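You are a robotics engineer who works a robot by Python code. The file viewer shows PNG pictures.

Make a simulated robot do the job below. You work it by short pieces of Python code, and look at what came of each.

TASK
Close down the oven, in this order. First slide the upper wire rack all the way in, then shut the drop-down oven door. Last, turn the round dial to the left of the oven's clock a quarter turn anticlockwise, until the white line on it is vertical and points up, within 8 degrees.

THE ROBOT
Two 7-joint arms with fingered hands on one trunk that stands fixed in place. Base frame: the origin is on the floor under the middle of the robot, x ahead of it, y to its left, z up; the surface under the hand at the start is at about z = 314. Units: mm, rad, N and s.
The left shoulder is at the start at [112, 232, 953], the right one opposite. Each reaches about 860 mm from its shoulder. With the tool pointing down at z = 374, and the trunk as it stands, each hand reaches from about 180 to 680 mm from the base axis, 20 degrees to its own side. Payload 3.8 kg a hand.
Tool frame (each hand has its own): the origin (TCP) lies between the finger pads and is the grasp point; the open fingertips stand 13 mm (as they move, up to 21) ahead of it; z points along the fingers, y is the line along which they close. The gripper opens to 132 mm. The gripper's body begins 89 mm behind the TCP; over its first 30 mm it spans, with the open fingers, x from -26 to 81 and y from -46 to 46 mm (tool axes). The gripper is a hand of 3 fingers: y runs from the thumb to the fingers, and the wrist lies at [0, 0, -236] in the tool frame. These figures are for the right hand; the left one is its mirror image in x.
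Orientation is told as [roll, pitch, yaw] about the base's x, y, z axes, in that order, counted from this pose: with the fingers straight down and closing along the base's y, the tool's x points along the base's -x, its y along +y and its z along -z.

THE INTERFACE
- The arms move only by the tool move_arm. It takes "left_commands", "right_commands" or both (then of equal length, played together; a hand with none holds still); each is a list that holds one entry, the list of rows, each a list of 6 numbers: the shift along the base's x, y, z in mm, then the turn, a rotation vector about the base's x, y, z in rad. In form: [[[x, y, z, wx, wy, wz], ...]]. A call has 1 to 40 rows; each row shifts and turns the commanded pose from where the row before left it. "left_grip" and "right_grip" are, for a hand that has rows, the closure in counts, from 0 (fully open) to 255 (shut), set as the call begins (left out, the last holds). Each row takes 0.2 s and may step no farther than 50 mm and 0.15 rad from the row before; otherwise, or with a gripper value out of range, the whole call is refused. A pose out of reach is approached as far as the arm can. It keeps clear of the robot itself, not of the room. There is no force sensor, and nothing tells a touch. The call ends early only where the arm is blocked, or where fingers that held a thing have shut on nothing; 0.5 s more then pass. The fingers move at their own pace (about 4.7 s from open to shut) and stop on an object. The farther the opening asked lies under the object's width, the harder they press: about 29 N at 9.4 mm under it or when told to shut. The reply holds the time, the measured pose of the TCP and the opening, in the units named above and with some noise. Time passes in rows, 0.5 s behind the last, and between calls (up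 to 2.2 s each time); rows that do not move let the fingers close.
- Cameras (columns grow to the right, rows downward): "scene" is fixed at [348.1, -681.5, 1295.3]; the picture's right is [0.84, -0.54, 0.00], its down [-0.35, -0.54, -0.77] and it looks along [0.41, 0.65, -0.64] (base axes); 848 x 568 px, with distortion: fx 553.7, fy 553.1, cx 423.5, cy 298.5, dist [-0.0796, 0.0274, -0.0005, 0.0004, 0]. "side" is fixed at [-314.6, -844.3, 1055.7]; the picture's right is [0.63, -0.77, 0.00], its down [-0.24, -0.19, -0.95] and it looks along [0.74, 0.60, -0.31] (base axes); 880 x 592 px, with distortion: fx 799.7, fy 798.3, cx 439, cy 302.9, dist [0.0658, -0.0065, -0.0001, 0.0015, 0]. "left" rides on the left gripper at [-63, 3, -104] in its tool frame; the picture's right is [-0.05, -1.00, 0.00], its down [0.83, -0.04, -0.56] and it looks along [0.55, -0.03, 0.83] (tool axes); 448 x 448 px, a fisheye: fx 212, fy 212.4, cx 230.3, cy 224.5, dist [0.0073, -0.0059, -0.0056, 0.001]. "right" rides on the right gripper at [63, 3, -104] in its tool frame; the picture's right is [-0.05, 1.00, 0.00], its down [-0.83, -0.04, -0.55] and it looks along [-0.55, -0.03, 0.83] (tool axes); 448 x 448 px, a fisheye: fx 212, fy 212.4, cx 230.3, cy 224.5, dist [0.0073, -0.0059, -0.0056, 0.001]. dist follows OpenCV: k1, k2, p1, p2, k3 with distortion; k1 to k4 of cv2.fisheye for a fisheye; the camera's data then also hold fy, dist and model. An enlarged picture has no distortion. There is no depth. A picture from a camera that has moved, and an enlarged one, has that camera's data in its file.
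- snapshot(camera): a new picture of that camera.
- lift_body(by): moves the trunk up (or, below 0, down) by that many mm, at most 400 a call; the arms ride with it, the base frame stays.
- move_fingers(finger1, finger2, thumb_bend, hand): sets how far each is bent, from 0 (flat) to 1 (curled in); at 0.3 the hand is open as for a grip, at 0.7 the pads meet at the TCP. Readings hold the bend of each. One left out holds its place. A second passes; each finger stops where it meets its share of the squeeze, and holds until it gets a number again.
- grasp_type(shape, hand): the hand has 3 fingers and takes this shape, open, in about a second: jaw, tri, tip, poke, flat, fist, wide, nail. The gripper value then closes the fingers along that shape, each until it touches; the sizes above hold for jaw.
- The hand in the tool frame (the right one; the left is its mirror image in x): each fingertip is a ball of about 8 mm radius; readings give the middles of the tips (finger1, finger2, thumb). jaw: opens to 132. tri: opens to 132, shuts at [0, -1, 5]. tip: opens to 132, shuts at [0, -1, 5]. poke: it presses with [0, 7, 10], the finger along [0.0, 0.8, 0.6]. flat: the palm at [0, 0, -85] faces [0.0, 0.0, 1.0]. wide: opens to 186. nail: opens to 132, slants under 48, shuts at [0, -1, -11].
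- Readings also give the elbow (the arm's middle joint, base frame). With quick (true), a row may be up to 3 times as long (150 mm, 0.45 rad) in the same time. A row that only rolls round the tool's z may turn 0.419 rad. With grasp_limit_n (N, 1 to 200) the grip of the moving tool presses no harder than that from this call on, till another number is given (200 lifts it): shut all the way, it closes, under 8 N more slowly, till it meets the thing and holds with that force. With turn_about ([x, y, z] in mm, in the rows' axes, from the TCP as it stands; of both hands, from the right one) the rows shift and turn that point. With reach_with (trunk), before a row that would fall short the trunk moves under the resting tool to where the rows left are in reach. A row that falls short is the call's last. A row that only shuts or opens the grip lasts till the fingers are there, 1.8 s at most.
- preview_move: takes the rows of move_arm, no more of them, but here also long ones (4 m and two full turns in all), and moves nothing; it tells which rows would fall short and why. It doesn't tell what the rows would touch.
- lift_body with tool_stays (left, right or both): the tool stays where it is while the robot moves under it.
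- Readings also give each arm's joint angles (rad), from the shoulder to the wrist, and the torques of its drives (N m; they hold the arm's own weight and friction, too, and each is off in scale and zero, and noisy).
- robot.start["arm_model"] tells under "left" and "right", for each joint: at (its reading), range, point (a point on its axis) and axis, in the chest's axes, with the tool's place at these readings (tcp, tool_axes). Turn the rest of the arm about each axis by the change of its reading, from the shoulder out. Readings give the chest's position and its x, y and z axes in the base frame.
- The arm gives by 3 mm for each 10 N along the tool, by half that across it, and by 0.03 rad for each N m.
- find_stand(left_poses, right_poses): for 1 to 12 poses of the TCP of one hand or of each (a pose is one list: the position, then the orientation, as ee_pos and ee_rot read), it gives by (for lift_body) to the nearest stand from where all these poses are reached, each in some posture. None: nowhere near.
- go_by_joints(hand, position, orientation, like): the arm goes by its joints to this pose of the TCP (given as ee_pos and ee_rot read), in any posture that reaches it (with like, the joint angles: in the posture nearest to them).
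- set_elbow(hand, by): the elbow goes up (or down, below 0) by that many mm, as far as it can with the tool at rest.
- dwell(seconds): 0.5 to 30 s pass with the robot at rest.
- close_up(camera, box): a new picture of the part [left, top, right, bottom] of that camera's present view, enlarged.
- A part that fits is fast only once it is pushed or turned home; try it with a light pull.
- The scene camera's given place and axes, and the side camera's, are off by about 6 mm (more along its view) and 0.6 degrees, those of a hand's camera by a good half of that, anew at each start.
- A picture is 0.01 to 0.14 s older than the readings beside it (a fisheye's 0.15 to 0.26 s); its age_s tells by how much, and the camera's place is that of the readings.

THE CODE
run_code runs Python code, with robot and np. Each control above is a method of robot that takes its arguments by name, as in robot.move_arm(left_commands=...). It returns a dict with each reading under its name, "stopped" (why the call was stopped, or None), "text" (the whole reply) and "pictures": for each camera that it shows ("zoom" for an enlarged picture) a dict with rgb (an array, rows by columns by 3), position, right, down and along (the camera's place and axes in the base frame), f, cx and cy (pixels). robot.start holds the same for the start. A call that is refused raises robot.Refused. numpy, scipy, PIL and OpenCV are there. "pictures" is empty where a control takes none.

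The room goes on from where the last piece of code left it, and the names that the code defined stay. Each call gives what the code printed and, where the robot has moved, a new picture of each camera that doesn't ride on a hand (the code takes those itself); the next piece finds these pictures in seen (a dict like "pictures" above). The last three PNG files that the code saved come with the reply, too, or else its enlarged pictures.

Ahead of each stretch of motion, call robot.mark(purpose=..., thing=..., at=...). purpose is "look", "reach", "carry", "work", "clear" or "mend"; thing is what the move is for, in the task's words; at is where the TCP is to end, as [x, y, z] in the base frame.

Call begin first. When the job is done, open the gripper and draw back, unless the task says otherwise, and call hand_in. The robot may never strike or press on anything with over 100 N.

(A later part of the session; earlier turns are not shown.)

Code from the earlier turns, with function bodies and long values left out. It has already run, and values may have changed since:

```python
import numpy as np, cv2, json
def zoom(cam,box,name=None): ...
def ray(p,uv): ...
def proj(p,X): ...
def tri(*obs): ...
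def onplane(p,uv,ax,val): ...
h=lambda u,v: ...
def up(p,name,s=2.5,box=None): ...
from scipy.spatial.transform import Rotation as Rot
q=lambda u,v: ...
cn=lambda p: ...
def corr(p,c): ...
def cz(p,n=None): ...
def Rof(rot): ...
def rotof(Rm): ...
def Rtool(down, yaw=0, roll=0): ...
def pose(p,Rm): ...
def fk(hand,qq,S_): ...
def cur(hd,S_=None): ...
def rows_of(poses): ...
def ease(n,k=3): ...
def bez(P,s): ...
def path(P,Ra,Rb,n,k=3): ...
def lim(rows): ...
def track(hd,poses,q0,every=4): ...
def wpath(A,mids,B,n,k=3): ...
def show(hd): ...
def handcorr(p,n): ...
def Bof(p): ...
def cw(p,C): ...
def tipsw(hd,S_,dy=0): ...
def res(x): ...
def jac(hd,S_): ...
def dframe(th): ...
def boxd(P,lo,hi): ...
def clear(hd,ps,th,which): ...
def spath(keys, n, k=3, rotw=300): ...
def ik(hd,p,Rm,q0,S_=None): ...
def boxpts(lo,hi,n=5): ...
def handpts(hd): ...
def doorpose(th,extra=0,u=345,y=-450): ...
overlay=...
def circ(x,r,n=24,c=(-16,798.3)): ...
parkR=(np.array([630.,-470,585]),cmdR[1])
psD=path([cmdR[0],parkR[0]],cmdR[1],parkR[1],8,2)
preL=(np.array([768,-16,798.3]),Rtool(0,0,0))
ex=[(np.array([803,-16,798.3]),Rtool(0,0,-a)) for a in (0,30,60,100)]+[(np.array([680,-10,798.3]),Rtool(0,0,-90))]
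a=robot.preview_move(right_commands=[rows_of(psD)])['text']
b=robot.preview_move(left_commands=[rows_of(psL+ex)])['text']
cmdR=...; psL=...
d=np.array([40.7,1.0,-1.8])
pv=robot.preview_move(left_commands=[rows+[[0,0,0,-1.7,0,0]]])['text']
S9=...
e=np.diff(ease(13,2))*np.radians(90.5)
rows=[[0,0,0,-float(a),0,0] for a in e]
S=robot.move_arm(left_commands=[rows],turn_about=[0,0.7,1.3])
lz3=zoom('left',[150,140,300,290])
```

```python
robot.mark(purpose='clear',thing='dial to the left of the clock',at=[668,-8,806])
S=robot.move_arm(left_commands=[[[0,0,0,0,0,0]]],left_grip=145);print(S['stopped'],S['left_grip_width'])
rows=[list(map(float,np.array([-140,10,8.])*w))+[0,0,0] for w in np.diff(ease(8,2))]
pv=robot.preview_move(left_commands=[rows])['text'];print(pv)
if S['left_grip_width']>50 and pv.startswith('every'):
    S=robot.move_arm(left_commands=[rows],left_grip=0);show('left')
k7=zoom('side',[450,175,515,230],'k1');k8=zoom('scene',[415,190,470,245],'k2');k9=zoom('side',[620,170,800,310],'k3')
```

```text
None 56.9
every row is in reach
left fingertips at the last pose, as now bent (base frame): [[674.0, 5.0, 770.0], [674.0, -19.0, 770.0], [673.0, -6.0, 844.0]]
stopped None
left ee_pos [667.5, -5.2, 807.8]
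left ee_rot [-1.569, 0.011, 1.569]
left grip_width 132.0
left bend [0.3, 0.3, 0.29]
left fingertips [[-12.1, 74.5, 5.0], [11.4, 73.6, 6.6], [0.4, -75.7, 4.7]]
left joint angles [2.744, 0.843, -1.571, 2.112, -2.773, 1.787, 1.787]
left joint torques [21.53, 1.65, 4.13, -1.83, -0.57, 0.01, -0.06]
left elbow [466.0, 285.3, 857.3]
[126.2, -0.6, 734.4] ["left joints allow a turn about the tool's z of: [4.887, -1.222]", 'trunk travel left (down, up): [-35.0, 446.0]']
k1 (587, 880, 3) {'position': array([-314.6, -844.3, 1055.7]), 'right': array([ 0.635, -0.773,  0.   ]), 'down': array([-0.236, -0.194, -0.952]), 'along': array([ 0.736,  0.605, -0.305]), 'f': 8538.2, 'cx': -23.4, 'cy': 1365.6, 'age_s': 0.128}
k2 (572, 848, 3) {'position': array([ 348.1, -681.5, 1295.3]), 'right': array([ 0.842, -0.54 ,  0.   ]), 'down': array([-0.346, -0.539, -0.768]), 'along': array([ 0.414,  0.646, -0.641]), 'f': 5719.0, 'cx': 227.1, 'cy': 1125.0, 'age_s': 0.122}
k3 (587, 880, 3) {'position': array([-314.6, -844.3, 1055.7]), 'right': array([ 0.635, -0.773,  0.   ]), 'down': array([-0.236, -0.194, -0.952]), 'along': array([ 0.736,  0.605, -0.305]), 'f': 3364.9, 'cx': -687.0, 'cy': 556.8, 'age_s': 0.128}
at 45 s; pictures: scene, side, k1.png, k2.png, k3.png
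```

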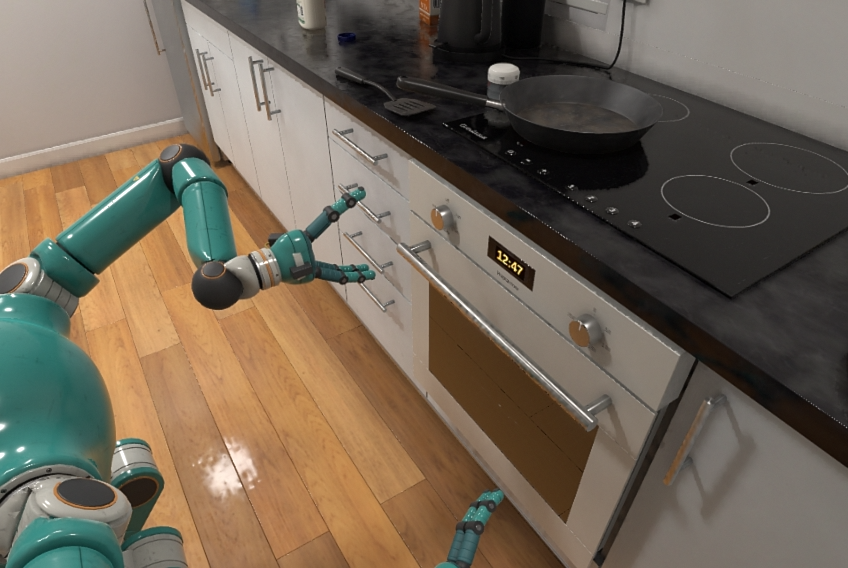

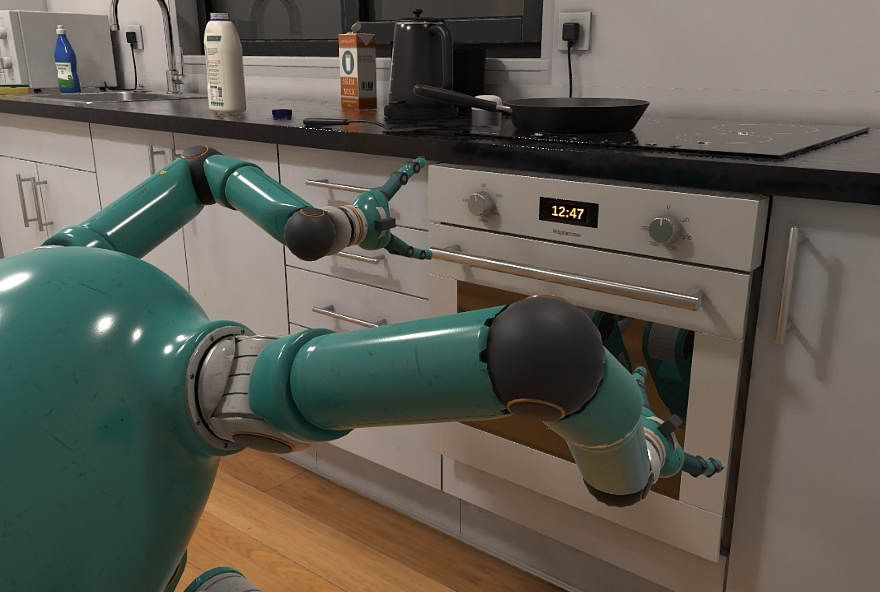

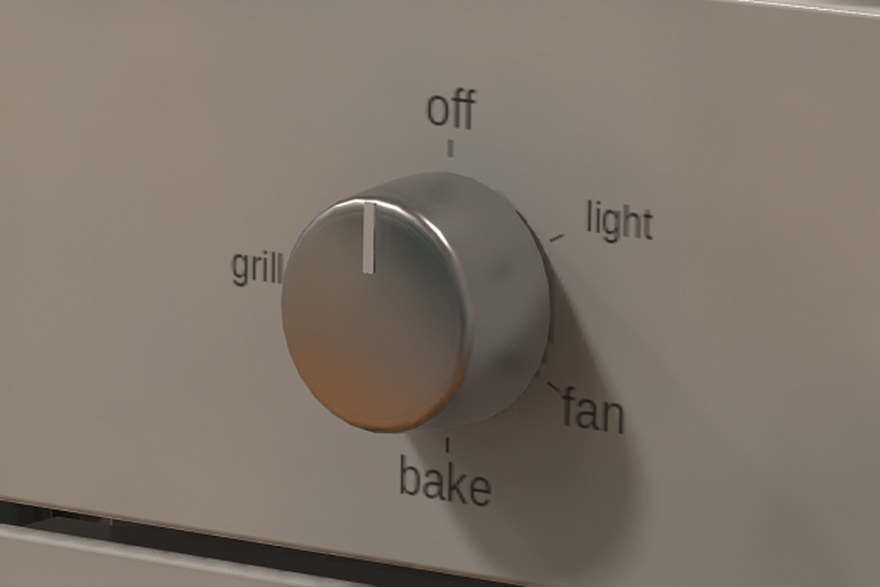

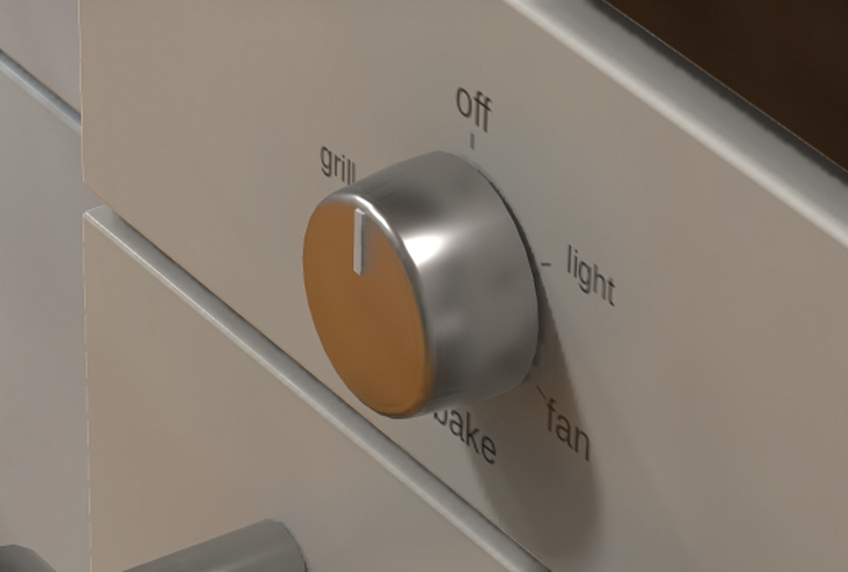

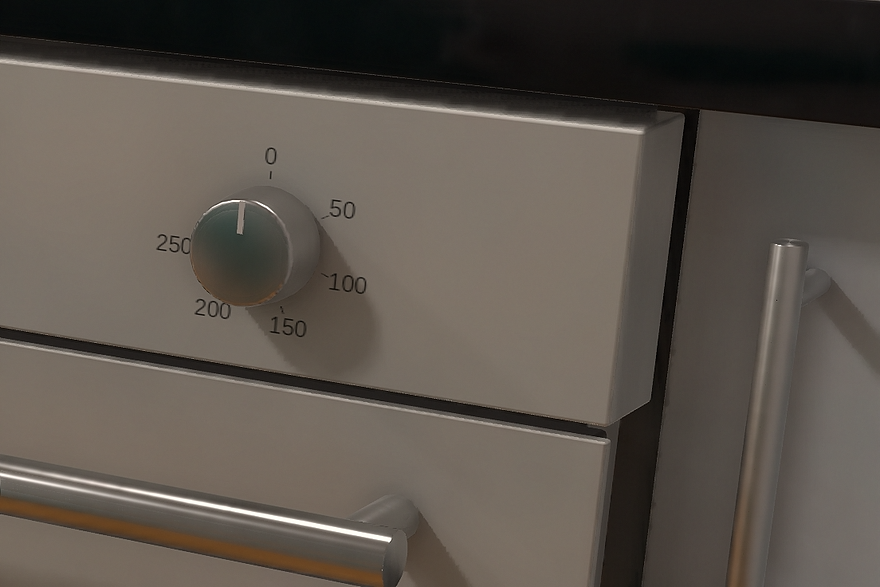

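```python
for p_,a,b in((k7,(368,273),(368.5,203)),(k8,(357,272),(357.5,212))):
    A_,B_=[(lambda o,d:o+d*(803-o[0])/d[0])(*ray(cz(p_),u)) for u in(a,b)]
    print(A_,B_,np.degrees(np.arctan2(-(B_-A_)[1],(B_-A_)[2])))
print(S['left_grip_width'],S['right_grip_width'],S['right_ee_pos'])
```

```text
[803.    -16.128 805.519] [803.    -16.061 817.014] -0.33660683296141025
[803.    -15.631 805.135] [803.    -15.573 816.523] -0.29114189689617925
132.0 130.8 [629.9, -471.6, 586.0]
at 45 s; pictures: none, as the robot has not moved
```

Request:
hand_in()

```text
Handed in.
```

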